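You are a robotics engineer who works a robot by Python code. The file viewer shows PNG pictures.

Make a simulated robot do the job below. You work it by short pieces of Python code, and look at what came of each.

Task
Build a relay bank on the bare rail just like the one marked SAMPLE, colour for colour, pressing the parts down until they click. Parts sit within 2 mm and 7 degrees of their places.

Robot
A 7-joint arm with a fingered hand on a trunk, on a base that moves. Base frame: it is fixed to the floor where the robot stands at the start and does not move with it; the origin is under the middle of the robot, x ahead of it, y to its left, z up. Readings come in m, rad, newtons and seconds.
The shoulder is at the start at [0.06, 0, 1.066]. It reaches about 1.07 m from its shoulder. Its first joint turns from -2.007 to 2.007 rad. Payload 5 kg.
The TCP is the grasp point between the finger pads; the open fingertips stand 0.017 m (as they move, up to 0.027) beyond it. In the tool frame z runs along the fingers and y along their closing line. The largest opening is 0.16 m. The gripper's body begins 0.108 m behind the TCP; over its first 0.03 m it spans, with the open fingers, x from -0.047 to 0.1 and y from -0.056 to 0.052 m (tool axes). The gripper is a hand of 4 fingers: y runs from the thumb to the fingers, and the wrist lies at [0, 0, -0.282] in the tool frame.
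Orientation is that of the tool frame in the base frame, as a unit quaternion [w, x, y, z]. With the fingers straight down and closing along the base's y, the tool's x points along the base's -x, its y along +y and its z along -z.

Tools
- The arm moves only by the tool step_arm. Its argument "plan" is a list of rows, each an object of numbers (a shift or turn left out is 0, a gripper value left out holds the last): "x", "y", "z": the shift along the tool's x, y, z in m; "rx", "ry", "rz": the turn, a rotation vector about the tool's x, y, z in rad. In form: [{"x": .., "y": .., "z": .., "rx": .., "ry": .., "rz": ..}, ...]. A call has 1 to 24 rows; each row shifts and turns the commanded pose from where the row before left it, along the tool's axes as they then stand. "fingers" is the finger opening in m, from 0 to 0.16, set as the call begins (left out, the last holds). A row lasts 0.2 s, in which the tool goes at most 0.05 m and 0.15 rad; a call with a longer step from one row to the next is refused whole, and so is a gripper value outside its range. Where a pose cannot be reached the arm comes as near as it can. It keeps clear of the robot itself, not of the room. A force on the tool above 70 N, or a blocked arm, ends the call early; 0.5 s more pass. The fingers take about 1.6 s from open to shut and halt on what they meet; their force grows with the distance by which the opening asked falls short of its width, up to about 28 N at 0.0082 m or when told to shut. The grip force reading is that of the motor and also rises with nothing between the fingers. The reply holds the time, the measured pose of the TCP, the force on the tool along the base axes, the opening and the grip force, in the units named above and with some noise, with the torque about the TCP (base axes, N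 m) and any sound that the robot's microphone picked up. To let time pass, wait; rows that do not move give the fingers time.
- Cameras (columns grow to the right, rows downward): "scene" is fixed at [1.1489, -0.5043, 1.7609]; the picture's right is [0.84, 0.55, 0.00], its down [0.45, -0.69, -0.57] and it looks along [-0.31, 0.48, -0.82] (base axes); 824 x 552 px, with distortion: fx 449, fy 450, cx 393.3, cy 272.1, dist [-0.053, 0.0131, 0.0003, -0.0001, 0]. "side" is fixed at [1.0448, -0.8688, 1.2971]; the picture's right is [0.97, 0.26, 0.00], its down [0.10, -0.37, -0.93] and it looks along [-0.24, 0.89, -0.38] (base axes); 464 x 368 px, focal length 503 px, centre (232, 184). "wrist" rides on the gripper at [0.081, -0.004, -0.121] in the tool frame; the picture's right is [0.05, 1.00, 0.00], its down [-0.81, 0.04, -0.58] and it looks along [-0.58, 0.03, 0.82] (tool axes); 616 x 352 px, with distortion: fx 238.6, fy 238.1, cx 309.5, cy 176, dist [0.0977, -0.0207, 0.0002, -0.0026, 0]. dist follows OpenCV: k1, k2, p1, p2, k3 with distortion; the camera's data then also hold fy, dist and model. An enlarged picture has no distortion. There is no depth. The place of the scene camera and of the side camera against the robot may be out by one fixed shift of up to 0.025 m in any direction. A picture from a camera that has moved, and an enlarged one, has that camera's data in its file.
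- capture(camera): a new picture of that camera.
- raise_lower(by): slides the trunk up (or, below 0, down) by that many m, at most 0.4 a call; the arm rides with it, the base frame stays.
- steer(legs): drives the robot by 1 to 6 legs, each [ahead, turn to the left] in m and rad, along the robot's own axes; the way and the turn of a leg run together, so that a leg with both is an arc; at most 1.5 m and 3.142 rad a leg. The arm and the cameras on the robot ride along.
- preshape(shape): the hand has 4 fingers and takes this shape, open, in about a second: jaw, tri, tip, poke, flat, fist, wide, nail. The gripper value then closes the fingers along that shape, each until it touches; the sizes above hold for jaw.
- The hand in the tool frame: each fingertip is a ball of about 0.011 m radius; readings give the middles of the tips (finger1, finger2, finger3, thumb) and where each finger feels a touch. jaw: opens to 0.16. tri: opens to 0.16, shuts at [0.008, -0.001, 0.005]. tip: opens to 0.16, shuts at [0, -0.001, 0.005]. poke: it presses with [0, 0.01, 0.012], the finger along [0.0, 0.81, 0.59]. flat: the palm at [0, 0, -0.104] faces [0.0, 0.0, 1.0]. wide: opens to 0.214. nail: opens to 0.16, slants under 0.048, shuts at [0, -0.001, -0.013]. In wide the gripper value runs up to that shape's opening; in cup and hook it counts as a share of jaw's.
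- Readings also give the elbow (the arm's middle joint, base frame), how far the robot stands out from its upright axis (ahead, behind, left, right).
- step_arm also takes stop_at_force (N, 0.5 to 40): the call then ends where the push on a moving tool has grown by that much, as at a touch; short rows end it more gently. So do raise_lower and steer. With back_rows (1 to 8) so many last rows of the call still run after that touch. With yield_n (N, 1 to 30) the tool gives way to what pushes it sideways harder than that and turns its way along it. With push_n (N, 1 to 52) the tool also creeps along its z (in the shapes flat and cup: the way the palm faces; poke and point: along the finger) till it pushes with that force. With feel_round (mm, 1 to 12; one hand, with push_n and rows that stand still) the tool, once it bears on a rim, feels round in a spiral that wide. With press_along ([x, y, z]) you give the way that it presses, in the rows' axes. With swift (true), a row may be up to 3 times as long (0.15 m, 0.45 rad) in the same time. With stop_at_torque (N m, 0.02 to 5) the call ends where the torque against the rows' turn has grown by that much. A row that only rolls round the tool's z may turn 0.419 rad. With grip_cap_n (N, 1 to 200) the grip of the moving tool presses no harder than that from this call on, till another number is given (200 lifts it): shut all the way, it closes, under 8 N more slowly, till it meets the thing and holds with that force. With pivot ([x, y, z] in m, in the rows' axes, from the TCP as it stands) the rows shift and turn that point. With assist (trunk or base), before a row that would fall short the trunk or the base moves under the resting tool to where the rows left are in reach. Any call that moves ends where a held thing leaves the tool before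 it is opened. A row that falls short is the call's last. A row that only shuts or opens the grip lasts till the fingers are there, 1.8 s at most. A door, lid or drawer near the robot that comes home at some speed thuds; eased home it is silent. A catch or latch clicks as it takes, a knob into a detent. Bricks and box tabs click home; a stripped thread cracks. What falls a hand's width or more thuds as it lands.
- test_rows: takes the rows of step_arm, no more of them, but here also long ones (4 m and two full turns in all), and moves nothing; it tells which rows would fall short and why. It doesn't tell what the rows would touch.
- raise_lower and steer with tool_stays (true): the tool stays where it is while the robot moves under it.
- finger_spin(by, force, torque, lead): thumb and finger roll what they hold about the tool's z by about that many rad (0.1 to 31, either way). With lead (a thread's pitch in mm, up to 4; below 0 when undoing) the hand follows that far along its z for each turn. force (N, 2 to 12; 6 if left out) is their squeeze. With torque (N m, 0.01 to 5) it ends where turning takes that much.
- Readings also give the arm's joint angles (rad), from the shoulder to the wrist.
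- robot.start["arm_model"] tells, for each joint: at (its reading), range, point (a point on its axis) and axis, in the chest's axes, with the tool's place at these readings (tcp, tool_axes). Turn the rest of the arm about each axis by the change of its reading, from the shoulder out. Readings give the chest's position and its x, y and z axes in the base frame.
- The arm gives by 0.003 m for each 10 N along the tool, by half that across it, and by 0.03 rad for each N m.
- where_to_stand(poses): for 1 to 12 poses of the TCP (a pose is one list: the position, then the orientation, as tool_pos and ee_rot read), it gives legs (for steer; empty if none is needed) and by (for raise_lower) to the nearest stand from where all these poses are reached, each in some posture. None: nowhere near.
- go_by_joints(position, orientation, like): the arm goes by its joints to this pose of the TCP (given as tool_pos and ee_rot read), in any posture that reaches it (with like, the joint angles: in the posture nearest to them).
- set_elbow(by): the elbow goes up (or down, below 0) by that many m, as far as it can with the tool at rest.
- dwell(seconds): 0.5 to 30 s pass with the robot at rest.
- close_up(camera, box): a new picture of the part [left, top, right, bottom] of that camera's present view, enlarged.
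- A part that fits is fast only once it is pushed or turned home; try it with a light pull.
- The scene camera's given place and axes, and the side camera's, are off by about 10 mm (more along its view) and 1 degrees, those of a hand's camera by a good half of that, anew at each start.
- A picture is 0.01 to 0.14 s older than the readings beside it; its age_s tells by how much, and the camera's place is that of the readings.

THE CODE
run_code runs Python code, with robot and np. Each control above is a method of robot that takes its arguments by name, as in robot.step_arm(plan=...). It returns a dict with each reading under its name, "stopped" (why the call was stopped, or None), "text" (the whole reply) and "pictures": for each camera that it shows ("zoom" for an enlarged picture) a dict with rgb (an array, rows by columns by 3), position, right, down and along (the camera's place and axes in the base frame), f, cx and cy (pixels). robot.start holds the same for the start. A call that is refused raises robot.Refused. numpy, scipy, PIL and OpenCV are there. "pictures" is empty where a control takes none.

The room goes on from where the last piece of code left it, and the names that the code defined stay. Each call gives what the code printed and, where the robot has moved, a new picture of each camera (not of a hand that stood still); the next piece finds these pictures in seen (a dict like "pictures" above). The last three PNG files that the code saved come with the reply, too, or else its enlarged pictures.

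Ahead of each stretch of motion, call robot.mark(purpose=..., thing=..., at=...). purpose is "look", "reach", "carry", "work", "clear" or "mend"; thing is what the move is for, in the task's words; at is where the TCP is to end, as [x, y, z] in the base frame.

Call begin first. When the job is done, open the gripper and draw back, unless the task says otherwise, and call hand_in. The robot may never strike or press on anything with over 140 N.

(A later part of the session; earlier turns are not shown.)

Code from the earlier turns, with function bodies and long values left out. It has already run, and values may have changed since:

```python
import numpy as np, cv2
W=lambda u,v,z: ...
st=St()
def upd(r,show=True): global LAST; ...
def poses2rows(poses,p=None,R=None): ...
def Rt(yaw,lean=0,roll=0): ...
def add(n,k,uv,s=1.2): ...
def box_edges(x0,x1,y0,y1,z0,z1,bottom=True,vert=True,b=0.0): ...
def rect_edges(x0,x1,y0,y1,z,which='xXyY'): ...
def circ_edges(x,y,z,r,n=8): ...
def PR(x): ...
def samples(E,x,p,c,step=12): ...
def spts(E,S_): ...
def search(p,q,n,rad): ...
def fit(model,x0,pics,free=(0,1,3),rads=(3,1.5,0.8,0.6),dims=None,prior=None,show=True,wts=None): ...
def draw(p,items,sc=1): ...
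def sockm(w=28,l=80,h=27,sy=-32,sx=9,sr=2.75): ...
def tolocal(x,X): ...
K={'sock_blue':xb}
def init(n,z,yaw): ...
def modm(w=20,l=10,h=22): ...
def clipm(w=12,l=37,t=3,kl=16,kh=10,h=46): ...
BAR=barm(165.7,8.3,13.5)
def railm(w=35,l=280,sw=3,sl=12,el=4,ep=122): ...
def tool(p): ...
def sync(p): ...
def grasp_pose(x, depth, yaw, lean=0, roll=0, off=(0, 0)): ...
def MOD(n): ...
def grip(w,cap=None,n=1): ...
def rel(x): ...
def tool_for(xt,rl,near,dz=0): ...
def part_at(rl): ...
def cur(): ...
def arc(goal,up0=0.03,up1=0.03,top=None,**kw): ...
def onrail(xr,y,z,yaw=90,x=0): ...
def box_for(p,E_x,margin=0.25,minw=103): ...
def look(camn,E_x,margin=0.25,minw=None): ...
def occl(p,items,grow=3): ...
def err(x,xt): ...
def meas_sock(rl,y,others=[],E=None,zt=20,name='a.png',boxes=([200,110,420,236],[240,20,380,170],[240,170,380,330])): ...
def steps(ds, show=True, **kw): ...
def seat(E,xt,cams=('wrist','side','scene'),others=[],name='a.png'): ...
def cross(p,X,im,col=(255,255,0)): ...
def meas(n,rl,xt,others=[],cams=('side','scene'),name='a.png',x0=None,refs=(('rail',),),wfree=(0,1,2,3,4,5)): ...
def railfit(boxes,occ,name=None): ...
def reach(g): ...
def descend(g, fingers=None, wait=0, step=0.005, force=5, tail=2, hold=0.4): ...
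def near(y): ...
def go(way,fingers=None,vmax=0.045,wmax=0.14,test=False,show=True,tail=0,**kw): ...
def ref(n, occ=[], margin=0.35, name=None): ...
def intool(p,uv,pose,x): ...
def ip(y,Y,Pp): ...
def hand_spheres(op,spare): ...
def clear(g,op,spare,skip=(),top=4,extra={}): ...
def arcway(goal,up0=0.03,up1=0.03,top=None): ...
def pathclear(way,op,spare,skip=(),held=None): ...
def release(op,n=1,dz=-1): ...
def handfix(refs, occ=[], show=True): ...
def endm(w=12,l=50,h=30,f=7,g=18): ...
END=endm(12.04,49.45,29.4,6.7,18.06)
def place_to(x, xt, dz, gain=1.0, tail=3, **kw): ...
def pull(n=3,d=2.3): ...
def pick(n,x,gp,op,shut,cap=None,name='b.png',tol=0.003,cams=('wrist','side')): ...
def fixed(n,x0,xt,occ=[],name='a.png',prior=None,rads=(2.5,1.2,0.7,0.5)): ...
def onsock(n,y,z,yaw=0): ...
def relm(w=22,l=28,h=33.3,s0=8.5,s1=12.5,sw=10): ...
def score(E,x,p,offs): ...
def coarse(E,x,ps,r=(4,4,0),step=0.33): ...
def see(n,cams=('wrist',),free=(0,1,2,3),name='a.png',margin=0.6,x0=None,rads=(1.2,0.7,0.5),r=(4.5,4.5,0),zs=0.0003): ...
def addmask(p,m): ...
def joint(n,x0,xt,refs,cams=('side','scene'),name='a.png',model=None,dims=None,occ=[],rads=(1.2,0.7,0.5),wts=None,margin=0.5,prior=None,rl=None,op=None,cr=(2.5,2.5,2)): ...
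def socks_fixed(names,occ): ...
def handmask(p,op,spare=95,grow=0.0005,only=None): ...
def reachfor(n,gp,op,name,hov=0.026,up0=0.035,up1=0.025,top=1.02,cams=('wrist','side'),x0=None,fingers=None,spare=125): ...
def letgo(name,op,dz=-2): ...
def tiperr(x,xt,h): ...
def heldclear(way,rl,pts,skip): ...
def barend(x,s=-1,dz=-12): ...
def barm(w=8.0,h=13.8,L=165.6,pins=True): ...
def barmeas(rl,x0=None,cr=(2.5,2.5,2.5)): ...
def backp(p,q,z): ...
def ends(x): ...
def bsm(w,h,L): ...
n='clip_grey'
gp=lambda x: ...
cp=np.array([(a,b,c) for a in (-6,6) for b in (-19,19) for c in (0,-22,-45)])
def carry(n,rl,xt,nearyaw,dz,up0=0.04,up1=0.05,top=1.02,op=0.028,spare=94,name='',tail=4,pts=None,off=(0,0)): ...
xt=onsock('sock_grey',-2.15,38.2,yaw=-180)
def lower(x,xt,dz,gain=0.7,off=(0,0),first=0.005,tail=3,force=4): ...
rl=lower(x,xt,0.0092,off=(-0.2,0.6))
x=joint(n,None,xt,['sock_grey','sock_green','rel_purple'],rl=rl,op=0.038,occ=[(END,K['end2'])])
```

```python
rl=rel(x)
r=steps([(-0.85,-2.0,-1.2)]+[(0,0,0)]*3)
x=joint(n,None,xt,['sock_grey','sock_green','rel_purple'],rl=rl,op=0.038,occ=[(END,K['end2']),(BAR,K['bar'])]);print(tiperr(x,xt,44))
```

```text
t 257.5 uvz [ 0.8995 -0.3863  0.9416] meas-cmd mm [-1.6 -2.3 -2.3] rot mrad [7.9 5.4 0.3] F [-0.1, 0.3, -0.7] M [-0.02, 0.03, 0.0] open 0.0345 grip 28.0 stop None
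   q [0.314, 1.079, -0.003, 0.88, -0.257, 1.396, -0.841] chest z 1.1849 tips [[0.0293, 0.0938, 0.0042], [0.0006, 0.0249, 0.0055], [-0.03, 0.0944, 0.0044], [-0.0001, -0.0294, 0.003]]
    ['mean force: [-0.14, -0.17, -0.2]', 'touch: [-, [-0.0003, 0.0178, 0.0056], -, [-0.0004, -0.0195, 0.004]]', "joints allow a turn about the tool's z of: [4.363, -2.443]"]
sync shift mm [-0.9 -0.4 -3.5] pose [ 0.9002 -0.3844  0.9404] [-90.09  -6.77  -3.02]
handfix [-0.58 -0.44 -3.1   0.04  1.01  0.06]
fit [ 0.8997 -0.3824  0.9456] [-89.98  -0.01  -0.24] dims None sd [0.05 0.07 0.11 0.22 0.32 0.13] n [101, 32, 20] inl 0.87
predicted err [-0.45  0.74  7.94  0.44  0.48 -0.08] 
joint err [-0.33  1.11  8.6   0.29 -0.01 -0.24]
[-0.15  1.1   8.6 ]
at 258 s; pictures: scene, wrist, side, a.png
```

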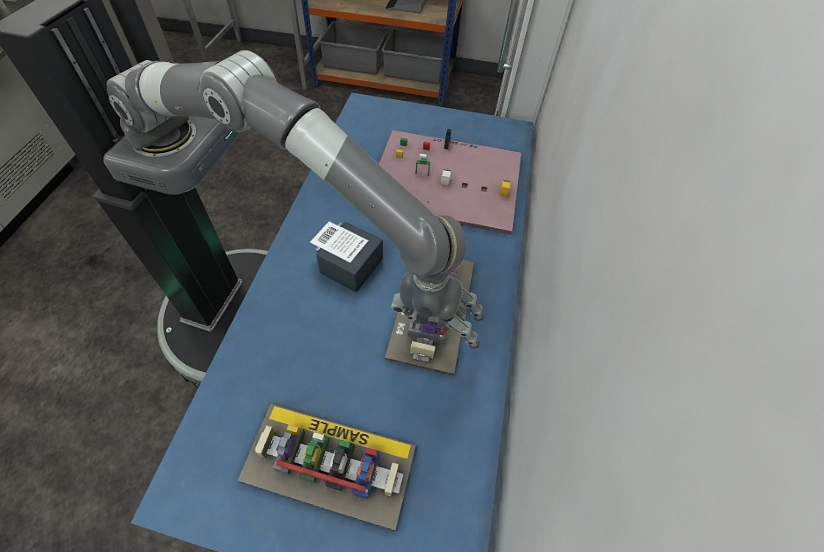

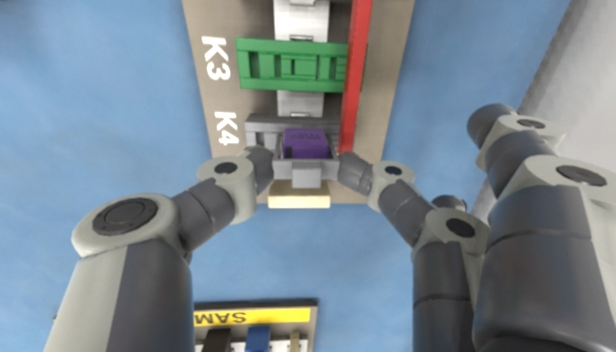

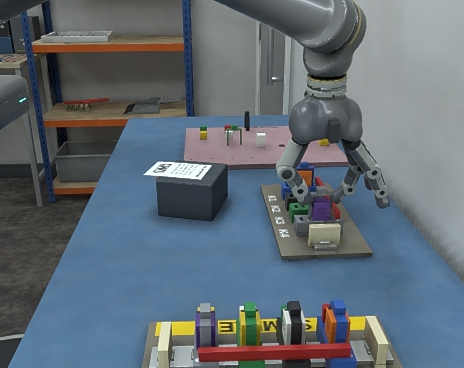

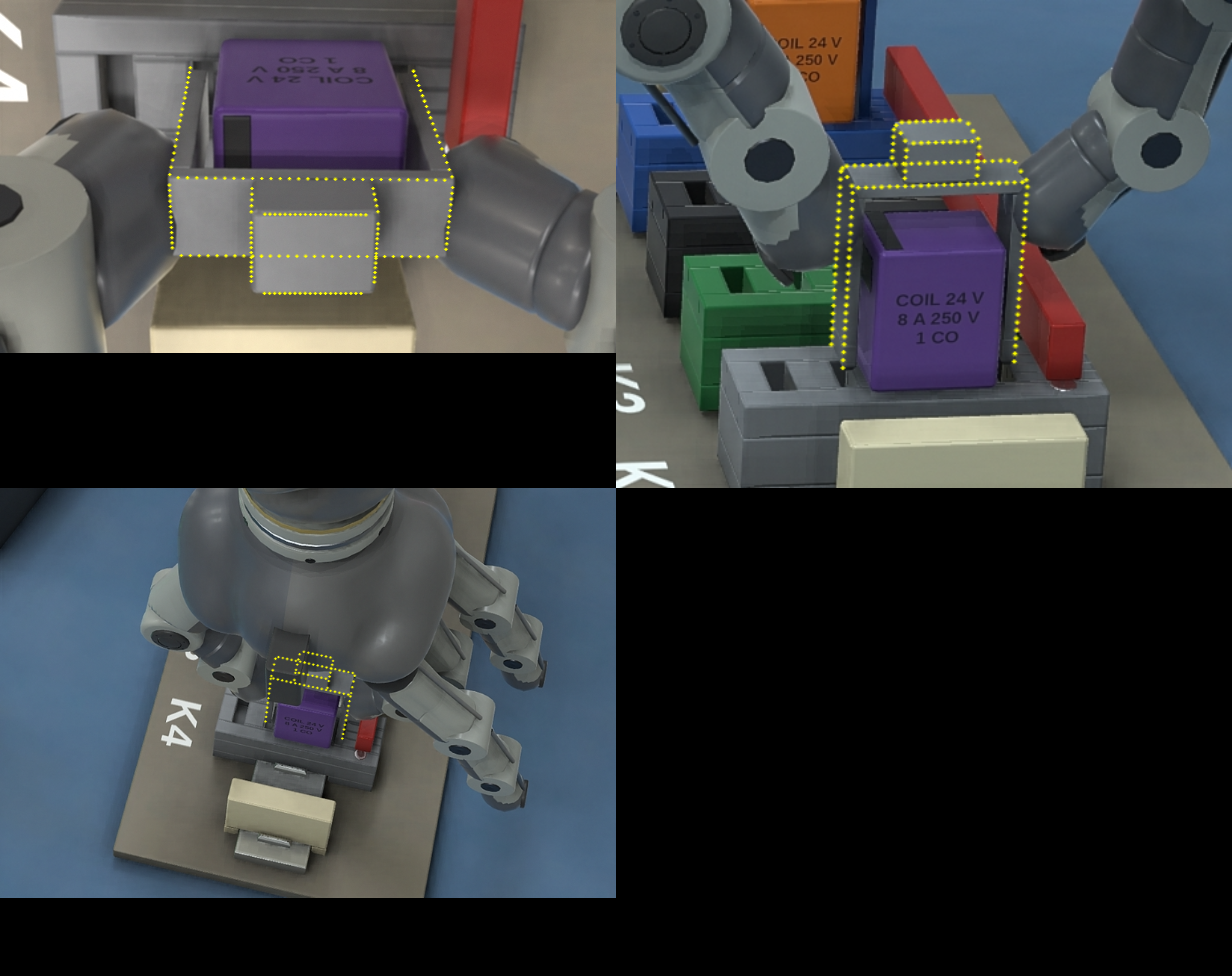

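```python
robot.mark(purpose='work',thing='grey clip',at=list(W(xt[0],xt[1],xt[2]-0.004)))
rl=rel(x)
r=steps([(0.1,-0.9,-0.6),(0,0,-1.2),(0,0,-1.8)]+[(0,0,-2)]*5,stop_at_force=4)
x=joint(n,None,xt,['sock_grey','sock_green','rel_purple'],rl=rl,op=0.038,occ=[(END,K['end2']),(BAR,K['bar'])]);print(tiperr(x,xt,44))
```

```text
t 259.6 uvz [ 0.8999 -0.3881  0.9318] meas-cmd mm [-0.9 -3.8  1.5] rot mrad [16.   5.1  1.1] F [-1.2, -0.6, 0.7] M [0.05, 0.0, -0.02] open 0.034 grip 28.1 stop stopped in row 8: the force on the tool changed by as much as was asked; the commanded pose now lies on the row's line, as far along as the tool got
   q [0.318, 1.093, -0.002, 0.88, -0.251, 1.381, -0.838] chest z 1.1848 tips [[0.0293, 0.0938, 0.0042], [-0.0003, 0.0263, 0.0064], [-0.03, 0.0944, 0.0044], [0.0002, -0.0277, 0.0027]]
    ['touch: [-, [0.0, 0.0191, 0.0045], -, [0.0, -0.0187, 0.0043]]', "joints allow a turn about the tool's z of: [4.363, -2.443]", 'heard: snap', "stopped in row 8: the force on the tool changed by as much as was asked; the commanded pose now lies on the row's line, as far along as the tool got"]
sync shift mm [0.6 2.3 0.8] pose [ 0.9005 -0.3858  0.9326] [-90.09  -6.65  -3.18]
handfix [-0.26 -1.14 -2.02  0.04  0.97  0.01]
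fit [ 0.9011 -0.3842  0.9352] [-89.39   1.15   1.55] dims None sd [0.05 0.13 0.22 0.29 0.38 0.15] n [101, 26, 19] inl 0.79
predicted err [-0.29  0.19 -0.32  0.27 -0.09 -0.35] 
joint err [ 1.07 -0.65 -1.71  0.88  1.15  1.55]
[-0.12  0.24 -1.68]
at 260 s; pictures: scene, wrist, side, a.png
```

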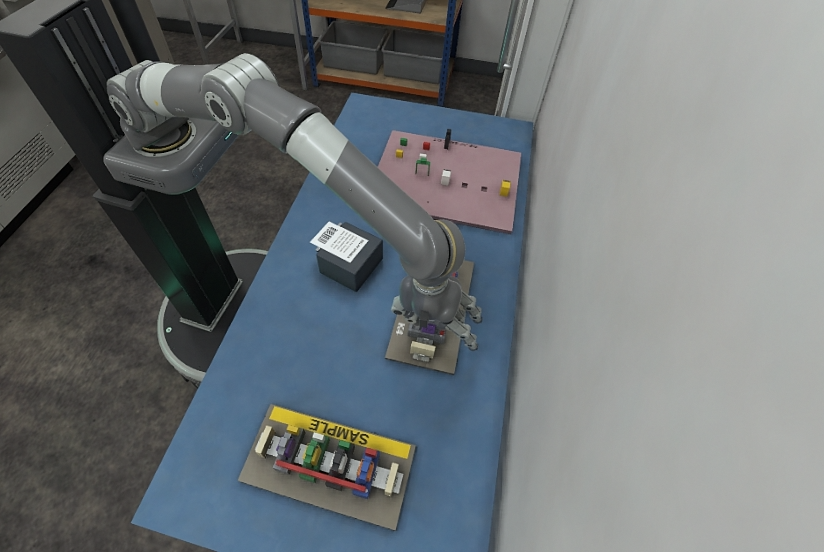

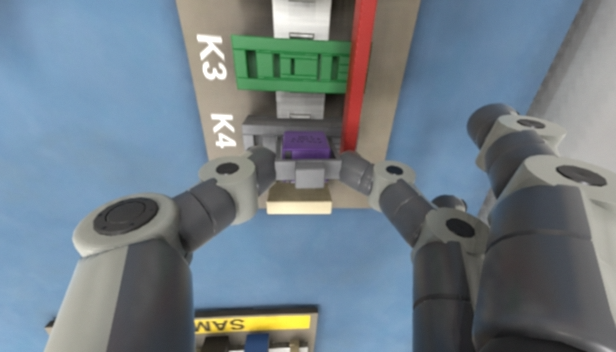

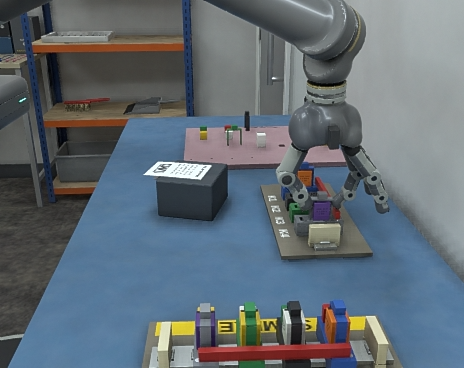

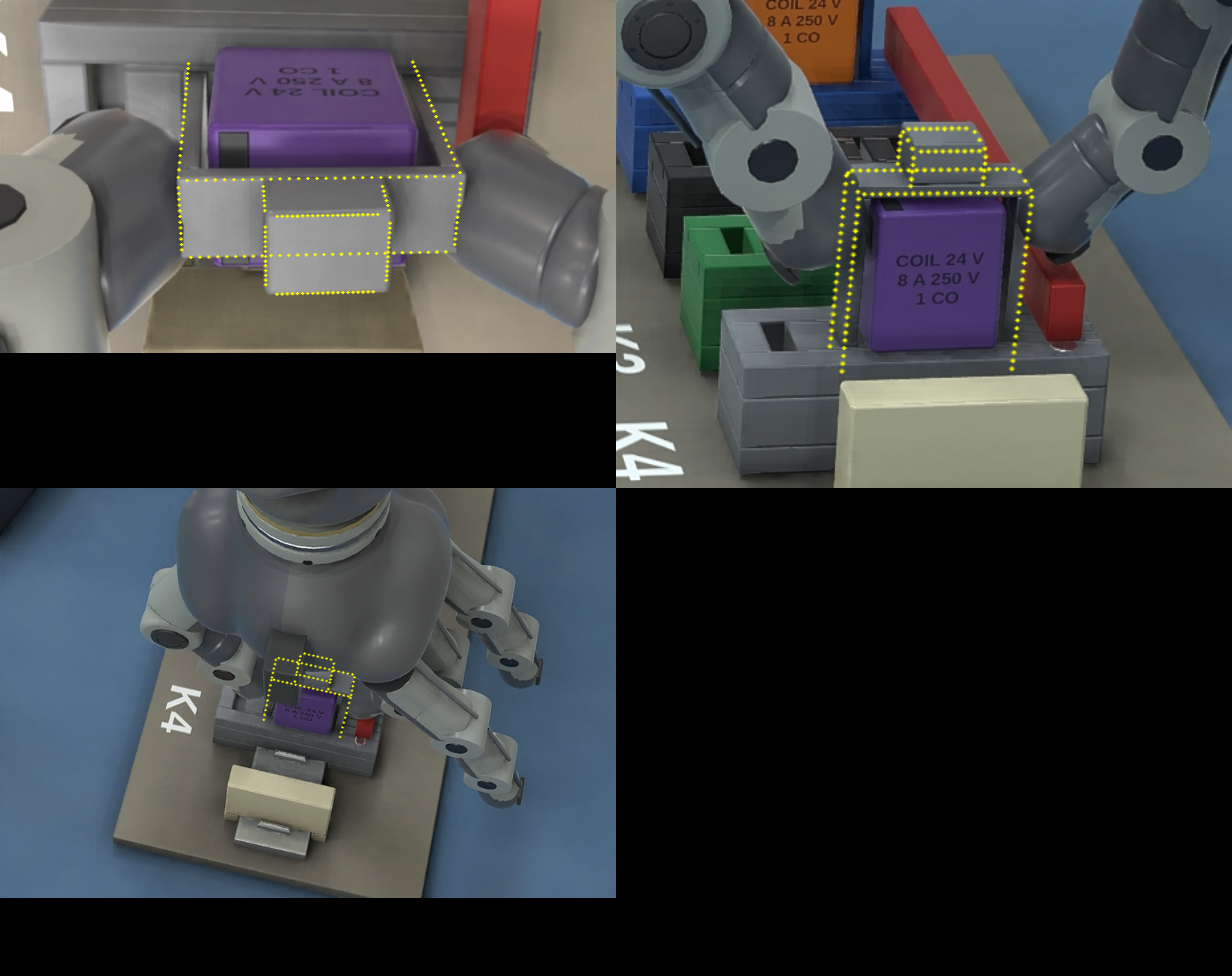

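```python
r=pull(3,1.8)
x=fixed(n,xt,xt,occ=[(END,K['end2'])],prior={3:(xt[3],1.5),4:(0,1.5),5:(0,1.5)},rads=(1.5,1,0.7,0.5));print(tiperr(x,xt,44))
```

```text
t 260.8 uvz [ 0.9011 -0.3875  0.9372] meas-cmd mm [ 0.4 -3.2 -3.1] rot mrad [17.3  4.7 -1.4] F [0.6, 0.2, 0.5] M [0.02, 0.03, -0.01] open 0.034 grip 27.8 stop None
   q [0.316, 1.086, -0.002, 0.878, -0.255, 1.389, -0.84] chest z 1.1849 tips [[0.0293, 0.0938, 0.0042], [-0.0003, 0.0263, 0.0064], [-0.03, 0.0944, 0.0044], [0.0002, -0.0277, 0.0027]]
    ['mean force: [-0.01, -0.04, 0.41]', 'touch: [-, [0.0002, 0.019, 0.0044], -, [0.0002, -0.0187, 0.0037]]', "joints allow a turn about the tool's z of: [4.363, -2.443]", 'heard: pop']
fit [ 0.9012 -0.3836  0.9367] [-88.32  -9.02   3.51] dims None sd [0.17 0.45 0.29 1.19 1.13 0.35] n [50, 22] inl 0.77
fixed err [ 1.12 -0.06 -0.25  1.95 -9.02  3.51]
sync shift mm [-0.1 -2.3 -2.5] pose [ 0.9006 -0.3866  0.9378] [-90.19  -6.71  -3.14]
[-1.56 -6.95  0.38]
at 261 s; pictures: scene, wrist, side, a.png
```

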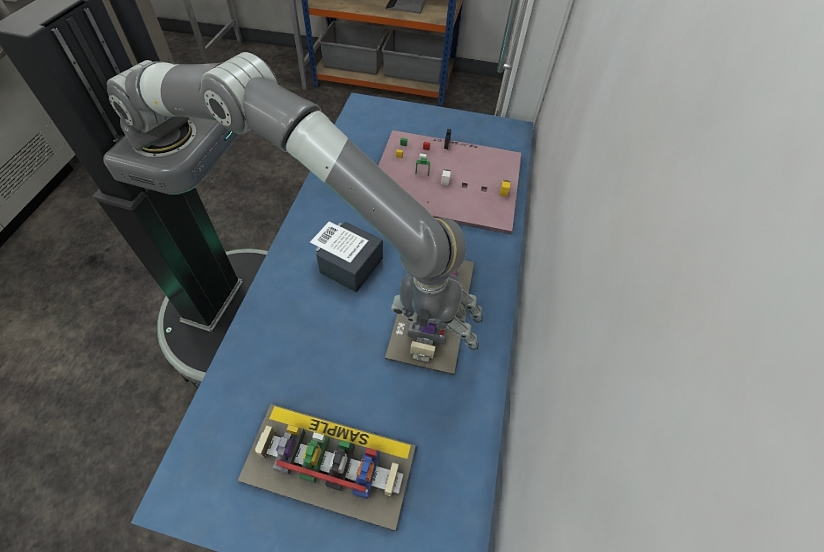

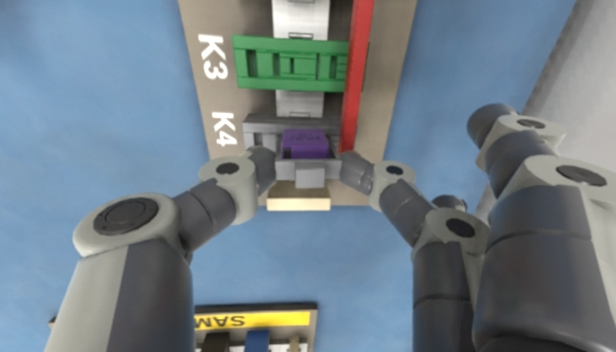

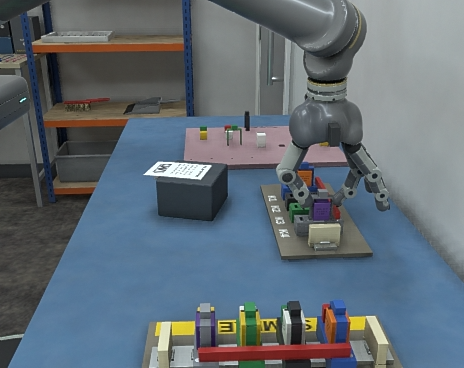

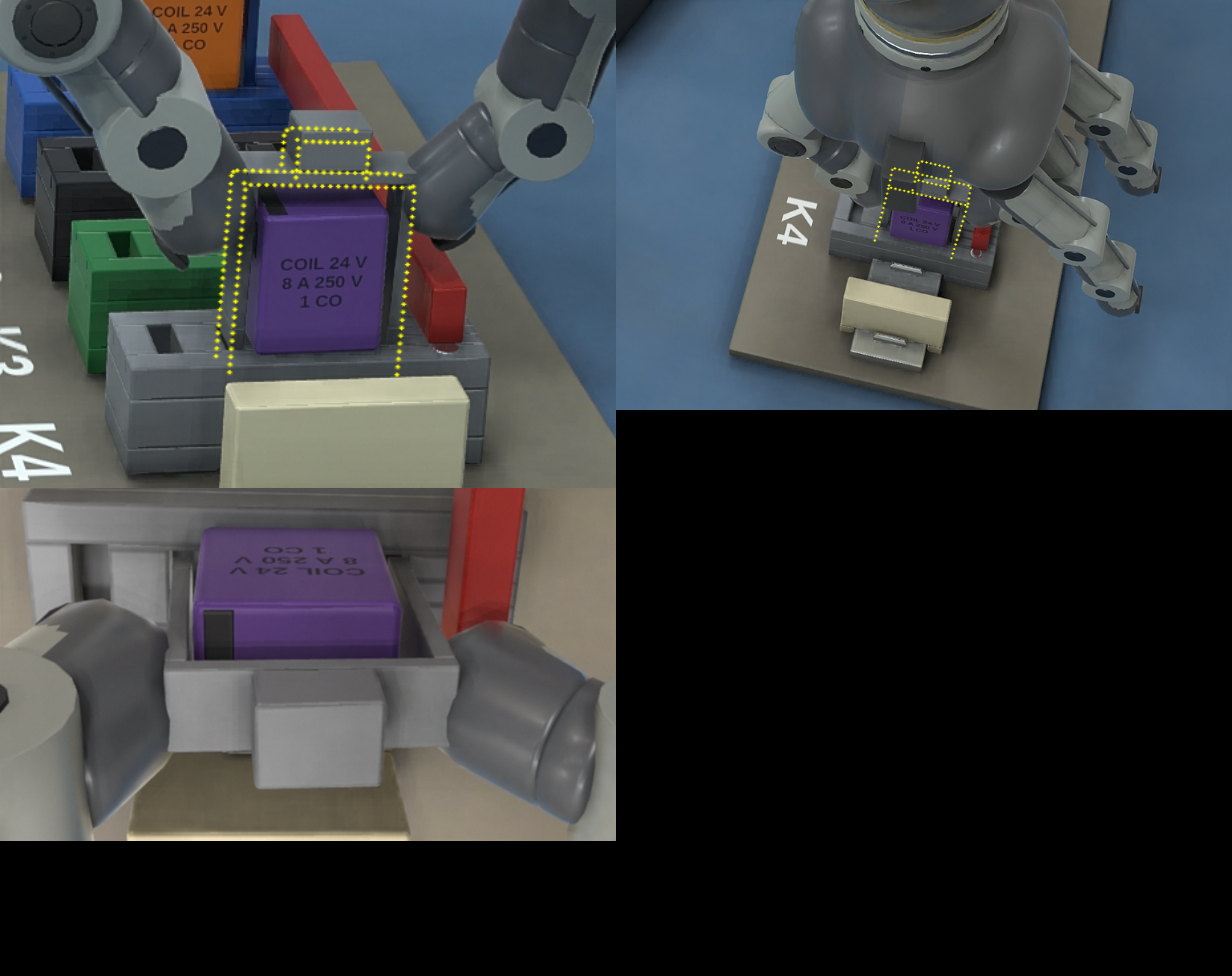

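```python
x0=xt+np.array([0.001,-0.0005,0.0045,0.8,1,1.5])
x=joint(n,x0,xt,['sock_grey','sock_green','rel_purple'],op=0.038,occ=[(END,K['end2'])],cr=(2,2,2));print(tiperr(x,xt,44))
```

```text
sync shift mm [0. 0. 0.] pose [ 0.9006 -0.3866  0.9378] [-90.19  -6.71  -3.14]
handfix [-0.71 -1.86 -1.68 -0.08  0.79  0.04]
fit [ 0.9018 -0.3838  0.9408] [-89.63   0.66   2.09] dims None sd [0.05 0.05 0.06 0.25 0.34 0.14] n [100, 58, 17] inl 0.82
predicted err [ 1.  -0.5  4.5  0.8  1.   1.5] 
joint err [ 1.73 -0.27  3.89  0.64  0.66  2.09]
[0.13 0.23 3.92]
at 261 s; pictures: a.png
```

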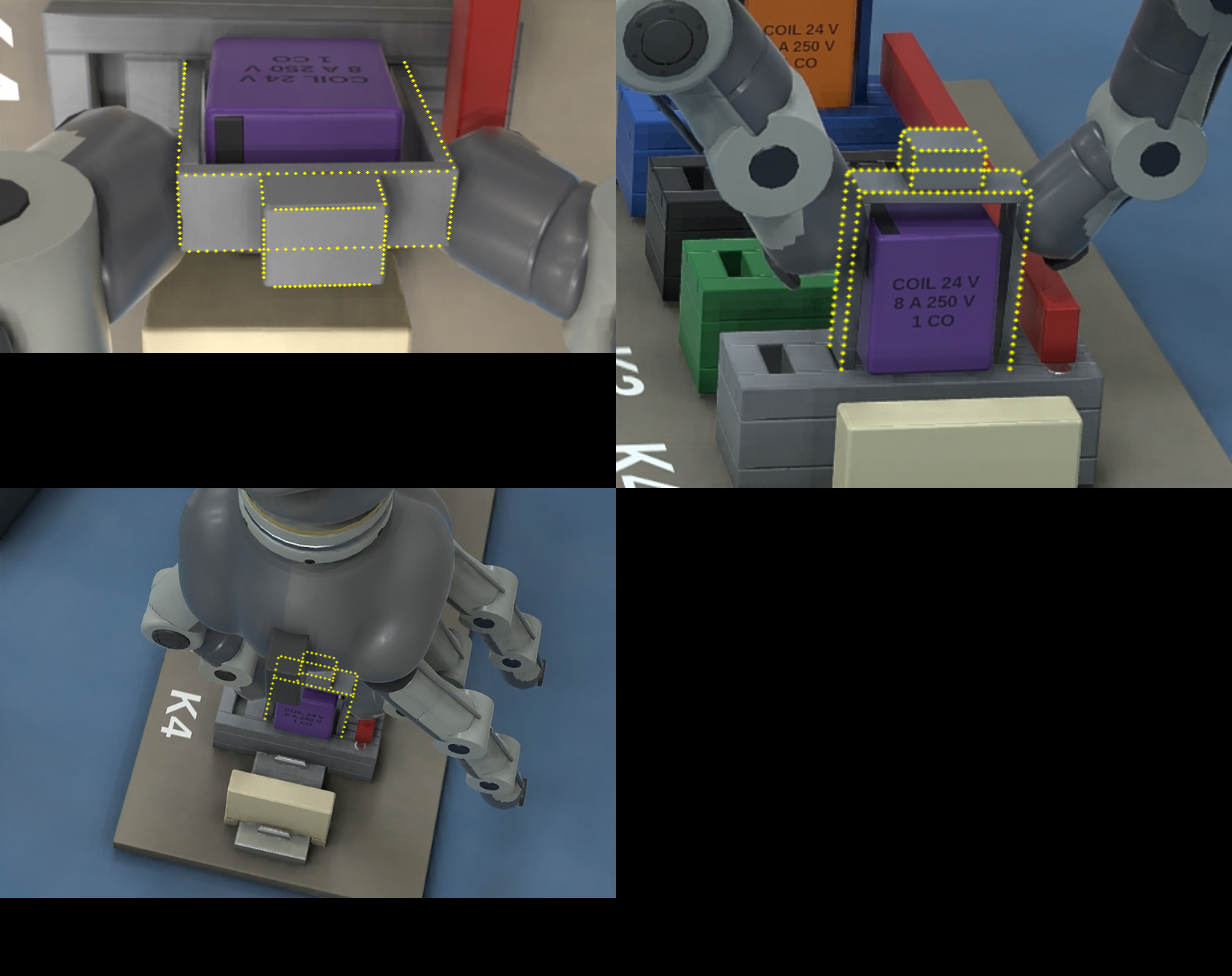

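```python
robot.mark(purpose='mend',thing='grey clip',at=list(W(xt[0],xt[1],xt[2]-0.004)))
rl=place_to(x,xt,0.0085,gain=0.9,tail=3)
x=joint(n,None,xt,['sock_grey','sock_green','rel_purple'],rl=rl,op=0.038,occ=[(END,K['end2'])],cr=(2,2,2));print(tiperr(x,xt,44))
```

```text
t 262.0 uvz [ 0.9004 -0.3884  0.941 ] meas-cmd mm [ 0.8 -4.3 -3.4] rot mrad [ 8.6  1.9 -2.8] F [-0.5, 0.6, 0.3] M [-0.02, -0.02, 0.03] open 0.034 grip 28.6 stop None
   q [0.321, 1.037, 0.003, 0.963, -0.222, 1.297, -0.805] chest z 1.1849 tips [[0.0293, 0.0938, 0.0042], [-0.0003, 0.0263, 0.0064], [-0.03, 0.0944, 0.0044], [0.0002, -0.0277, 0.0027]]
    ['mean force: [-0.08, -0.09, -0.11]', 'touch: [-, [-0.0004, 0.0179, 0.0051], -, [0.0003, -0.0194, 0.0035]]', "joints allow a turn about the tool's z of: [4.363, -2.443]"]
sync shift mm [-1.4 -2.3 -4. ] pose [ 0.8982 -0.3864  0.9404] [-90.64  -5.96  -5.06]
handfix [-1.2  -1.18 -2.73  0.09  0.56  0.06]
fit [ 0.8998 -0.3839  0.945 ] [-90.46  -0.27  -0.02] dims None sd [0.04 0.05 0.06 0.22 0.27 0.12] n [102, 57, 29] inl 0.91
predicted err [-0.31 -0.77  7.5  -0.17  0.13  0.16] 
joint err [-0.24 -0.43  8.08 -0.19 -0.27 -0.02]
[-0.22 -0.63  8.08]
at 262 s; pictures: scene, wrist, side, a.png
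```

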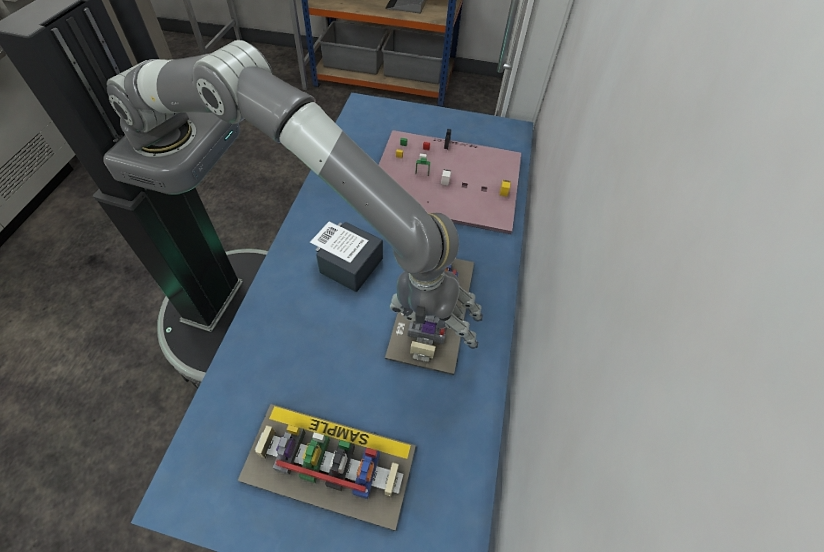

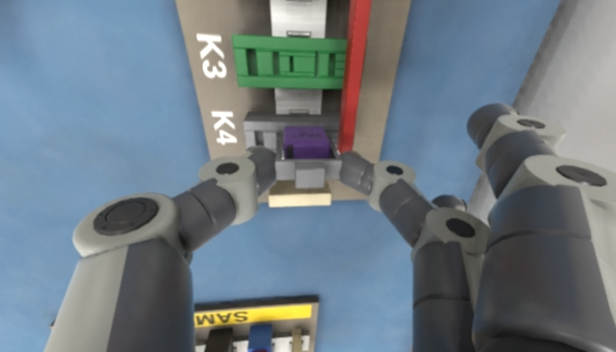

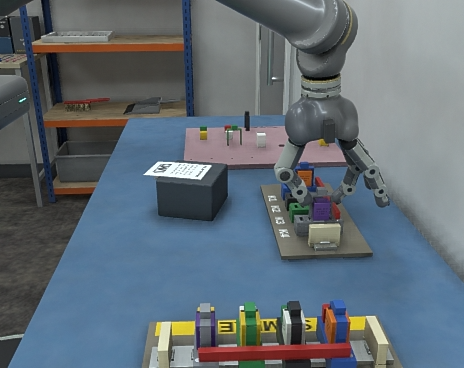

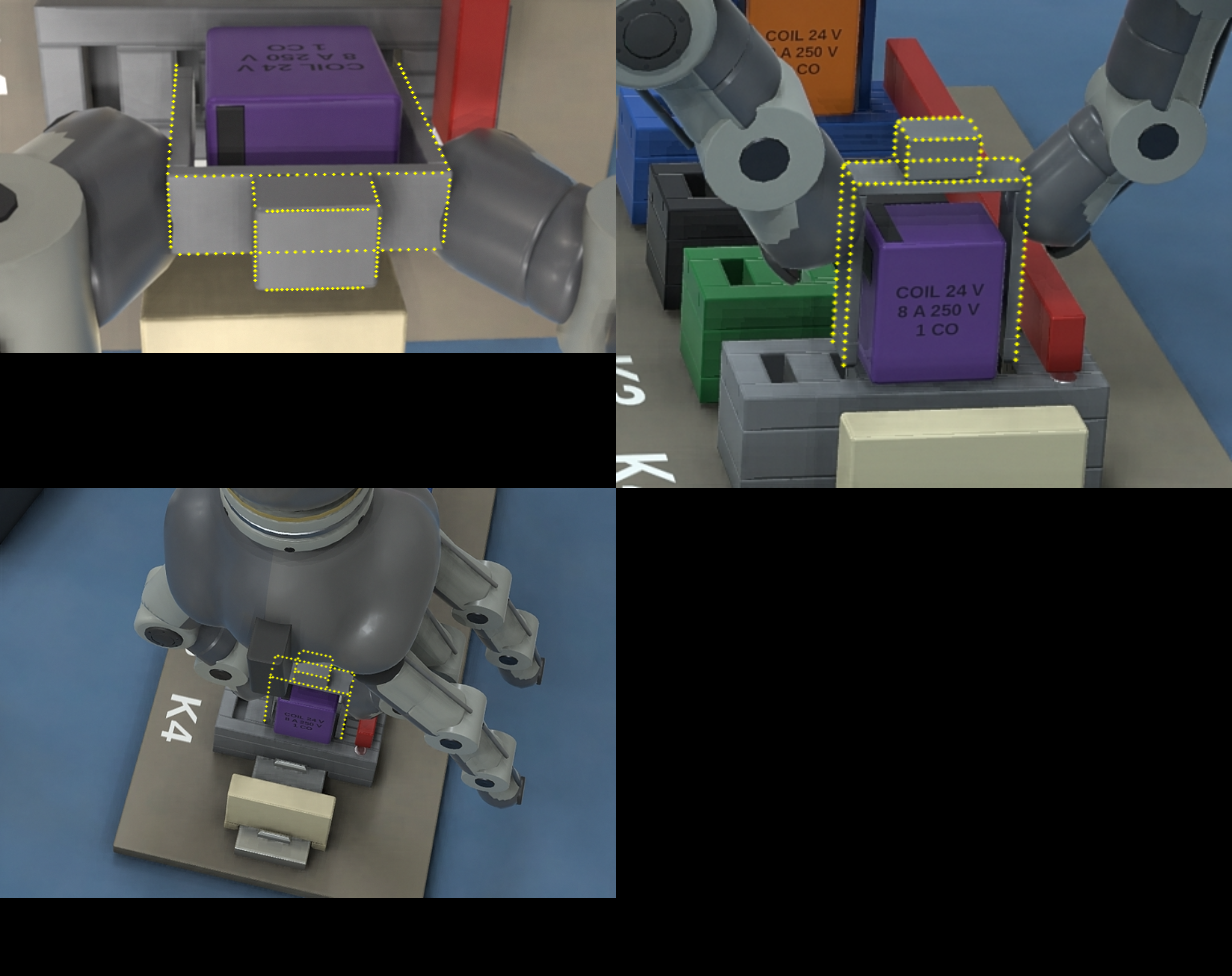

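```python
robot.mark(purpose='work',thing='grey clip',at=list(W(xt[0],xt[1],xt[2]-0.004)))
rl=rel(x)
r=steps([(0.15,0.6,-0.8),(0,0,-1.5),(0,0.05,-2)]+[(-0.05,0.1,-2.2)]*7,stop_at_force=24)
x=joint(n,xt,xt,['sock_grey','sock_green','rel_purple'],op=0.038,occ=[(END,K['end2'])],cr=(2,2,4));print(tiperr(x,xt,44))
```

```text
t 264.2 uvz [ 0.8991 -0.3854  0.9318] meas-cmd mm [ 0.  -1.8  8.1] rot mrad [ 7.7 -0.4  0.1] F [-0.9, -1.2, 15.4] M [-0.02, 0.06, 0.0] open 0.0342 grip 28.2 stop None
   q [0.321, 1.047, 0.007, 0.97, -0.213, 1.269, -0.796] chest z 1.186 tips [[0.0293, 0.0938, 0.0042], [0.0002, 0.0268, 0.0056], [-0.03, 0.0944, 0.0044], [0.0001, -0.0272, 0.0022]]
    ['touch: [-, [0.0, 0.0195, 0.0052], -, [0.0008, -0.0181, 0.0025]]', "joints allow a turn about the tool's z of: [4.363, -2.443]", 'heard: snap']
sync shift mm [-1.  -1.   7.4] pose [ 0.8981 -0.3846  0.9311] [-90.72  -5.86  -5.41]
handfix [-1.13 -0.17 -1.99  0.19  0.71 -0.43]
fit [ 0.9001 -0.3831  0.9364] [-90.43   0.32   0.21] dims None sd [0.04 0.05 0.07 0.22 0.32 0.16] n [102, 57, 25] inl 0.88
predicted err [0. 0. 0. 0. 0. 0.] 
joint err [ 0.06  0.38 -0.51 -0.16  0.32  0.21]
[-0.1   0.63 -0.5 ]
at 264 s; pictures: scene, wrist, side, a.png
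```

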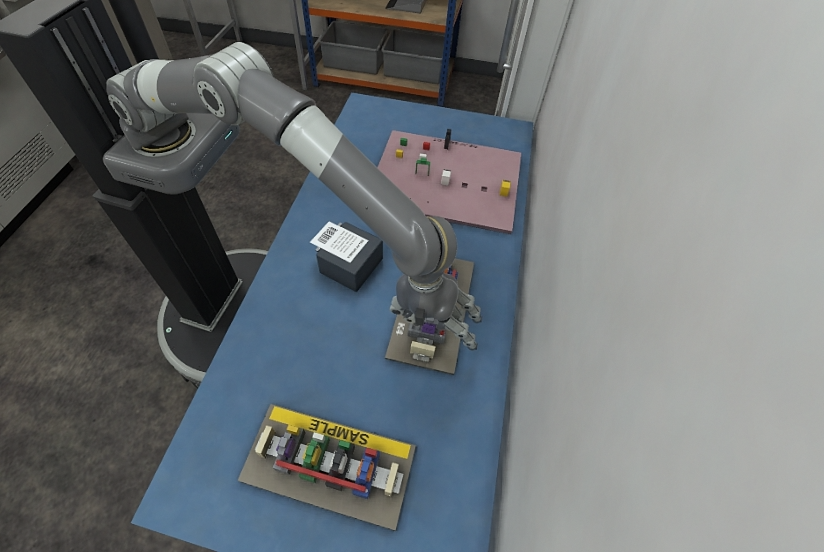

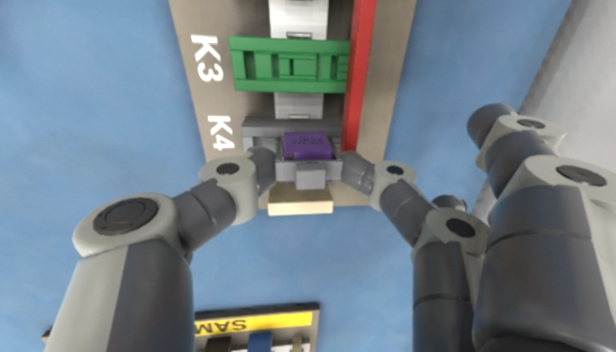

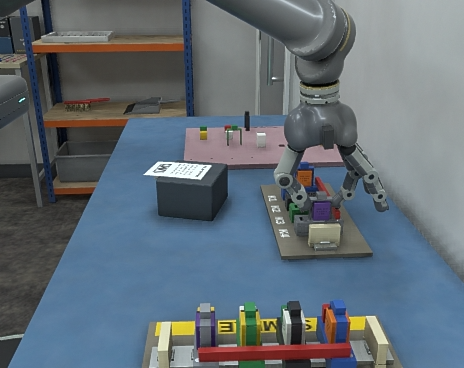

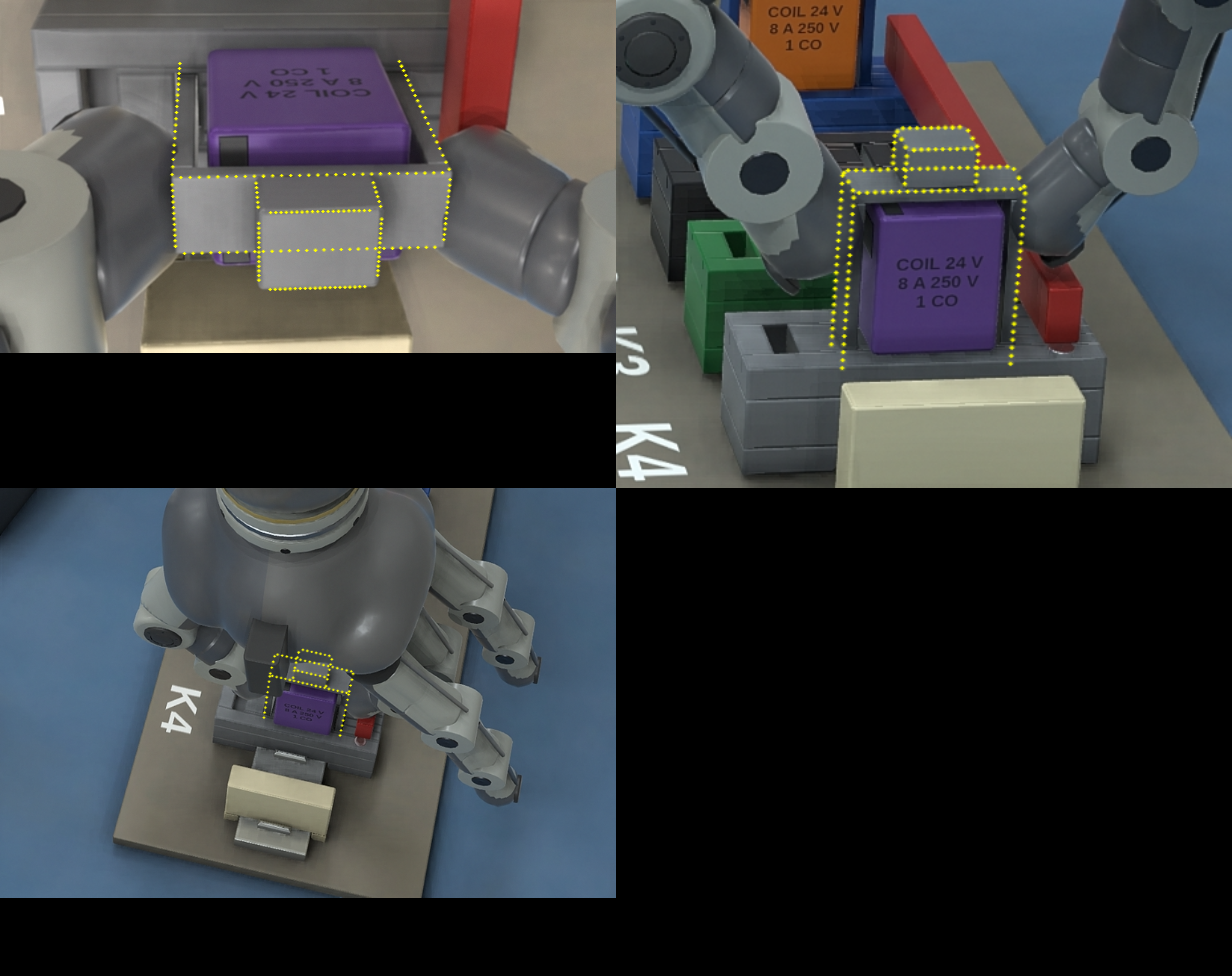

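```python
r=steps([(0.1,-0.2,4),(0.1,-0.2,4),(0,0,2.2)]+[(0,0,0)]*3)
x=joint(n,xt,xt,['sock_grey','sock_green','rel_purple'],op=0.038,occ=[(END,K['end2'])],cr=(2,2,4));print(tiperr(x,xt,44))
K[n]=x.copy()
n2='rel_white';x0=K[n2];xt2=onsock('sock_black',-2.1,33.8)
for lean,roll,dep in ((-8,-2,0.007),(-8,-5,0.0055),(-8,-7,0.0055),(-8,-7,0.005)):
    g=np.array(grasp_pose(x0,dep,x0[3]-180,lean,roll));g2=np.array(grasp_pose(xt2,dep,-90.27,lean,roll))
    print(lean,roll,dep,reach(g),reach(g2),clear(g,0.044,125,skip=(n2,),top=3),clear(g2,0.028,94,top=3))
```

```text
t 265.5 uvz [ 0.8987 -0.3852  0.9325] meas-cmd mm [ -0.9  -0.6 -11. ] rot mrad [14.8  1.9  5.2] F [0.2, -0.2, 2.6] M [-0.01, 0.0, 0.0] open 0.0343 grip 28.6 stop None
   q [0.321, 1.047, 0.007, 0.969, -0.216, 1.278, -0.799] chest z 1.1862 tips [[0.0293, 0.0938, 0.0042], [0.0, 0.0263, 0.0058], [-0.03, 0.0944, 0.0044], [-0.0005, -0.0279, 0.0025]]
    ['mean force: [0.12, -0.39, 2.83]', 'touch: [-, [-0.0008, 0.0203, 0.0054], -, [-0.0001, -0.0175, 0.0035]]', "joints allow a turn about the tool's z of: [4.363, -2.443]"]
sync shift mm [  0.3  -1.8 -10.7] pose [ 0.8999 -0.3864  0.9328] [-90.76  -5.98  -5.17]
handfix [ 0.15 -1.92 -1.36  0.31  0.6  -1.31]
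fit [ 0.9006 -0.3832  0.9366] [-90.31   0.79   0.96] dims None sd [0.05 0.05 0.07 0.24 0.33 0.15] n [102, 55, 19] inl 0.82
predicted err [0. 0. 0. 0. 0. 0.] 
joint err [ 0.54  0.29 -0.38 -0.05  0.79  0.96]
[-0.2   0.9  -0.37]
-8 -2 0.007 0.6585 0.7141 [(10.4, 'foam', 'tn'), (21.2, 'table', 'tn'), (39.5, 'clip_green', 't')] [(-0.2, 'bar', 'f2n'), (10.8, 'sock_black', 'tn'), (29.1, 'rel_orange', 't')]
-8 -5 0.0055 0.6643 0.6996 [(10.1, 'foam', 'tn'), (20.9, 'table', 'tn'), (39.9, 'clip_green', 't')] [(2.6, 'bar', 'f2n'), (10.9, 'sock_black', 'tn'), (29.0, 'rel_orange', 't')]
-8 -7 0.0055 0.6684 0.6899 [(8.9, 'foam', 'tn'), (19.7, 'table', 'tn'), (40.1, 'clip_green', 't')] [(3.5, 'bar', 'f2n'), (10.0, 'sock_black', 'tn'), (28.8, 'rel_orange', 't')]
-8 -7 0.005 0.6684 0.69 [(9.4, 'foam', 'tn'), (20.2, 'table', 'tn'), (40.1, 'clip_green', 't')] [(4.0, 'bar', 'f2n'), (10.5, 'sock_black', 'tn'), (28.8, 'rel_orange', 't')]
at 266 s; pictures: scene, wrist, side, a.png
```

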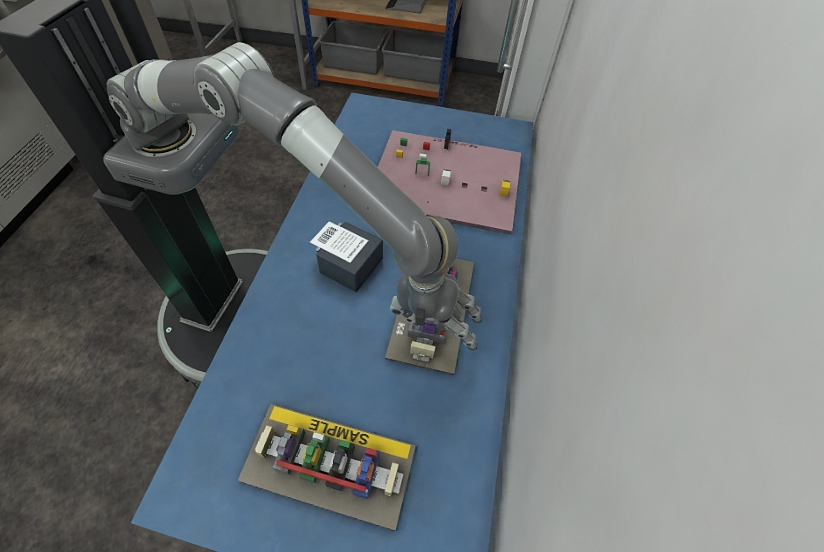

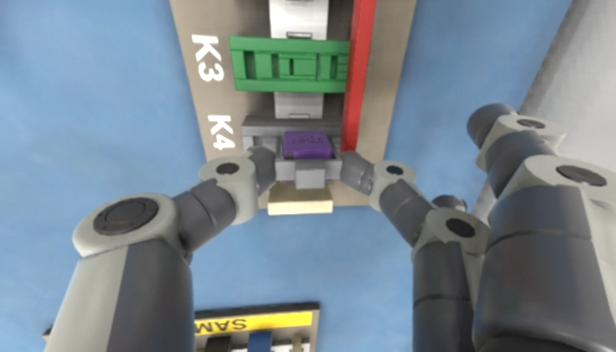

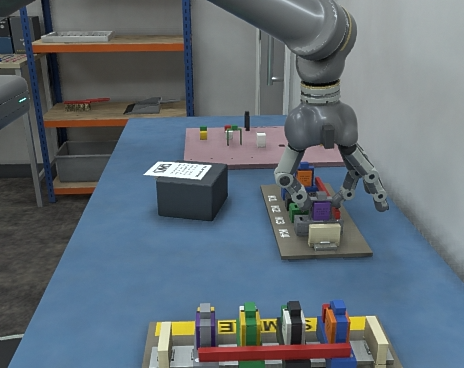

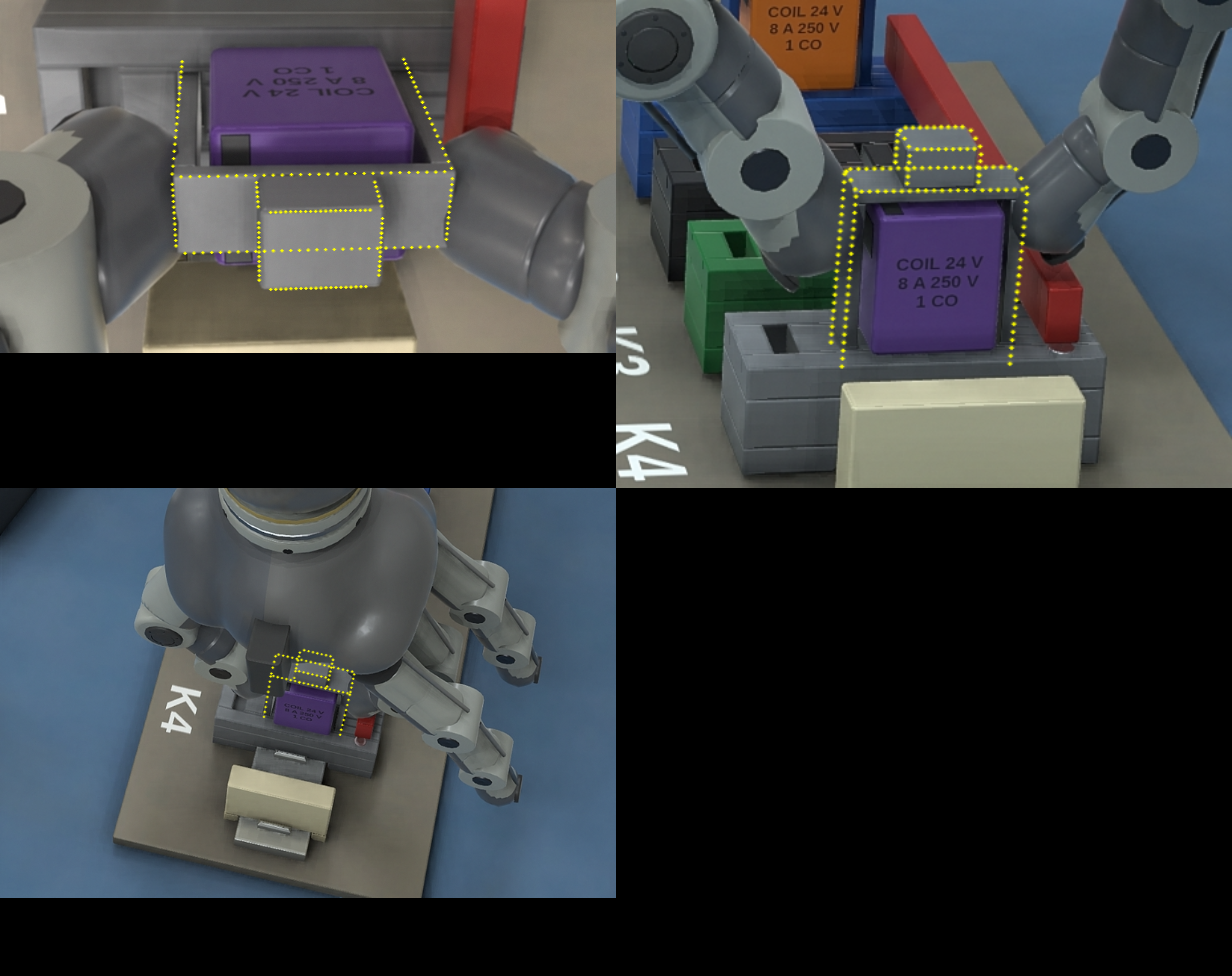

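```python
r=steps([(-0.1,0,1.6),(-0.1,0,1.6)]+[(0,0,0)]*3)
x=joint(n,x,xt,['sock_grey','sock_green','rel_purple'],op=0.038,occ=[(END,K['end2'])],cr=(1,1,4));print(tiperr(x,xt,44))
```

```text
t 266.6 uvz [ 0.9    -0.3871  0.9338] meas-cmd mm [ 0.1 -2.8 -3.7] rot mrad [ 14.1 -15.6   7.6] F [0.2, 0.6, -5.8] M [-0.01, -0.01, 0.01] open 0.0333 grip 28.3 stop None
   q [0.319, 1.045, 0.005, 0.967, -0.218, 1.283, -0.799] chest z 1.1857 tips [[0.0293, 0.0938, 0.0042], [0.0, 0.0263, 0.0058], [-0.03, 0.0944, 0.0044], [-0.0005, -0.0279, 0.0025]]
    ['mean force: [0.19, 0.23, -5.21]', 'touch: [-, [-0.0002, 0.0189, 0.0049], -, [0.0008, -0.0185, 0.0039]]', "joints allow a turn about the tool's z of: [4.363, -2.443]"]
sync shift mm [-0.6 -0.1 -4. ] pose [ 0.8993 -0.3844  0.9335] [-90.69  -5.97  -4.99]
handfix [-0.78  0.16 -1.34  0.4   0.19 -0.92]
fit [ 0.9003 -0.3834  0.9366] [-90.43   0.7    0.55] dims None sd [0.05 0.05 0.08 0.22 0.3  0.14] n [101, 55, 22] inl 0.87
predicted err [ 0.54  0.29 -0.38 -0.05  0.79  0.96] 
joint err [ 0.25  0.13 -0.33 -0.16  0.7   0.55]
[-0.17  0.67 -0.33]
at 267 s; pictures: scene, wrist, side, a.png
```

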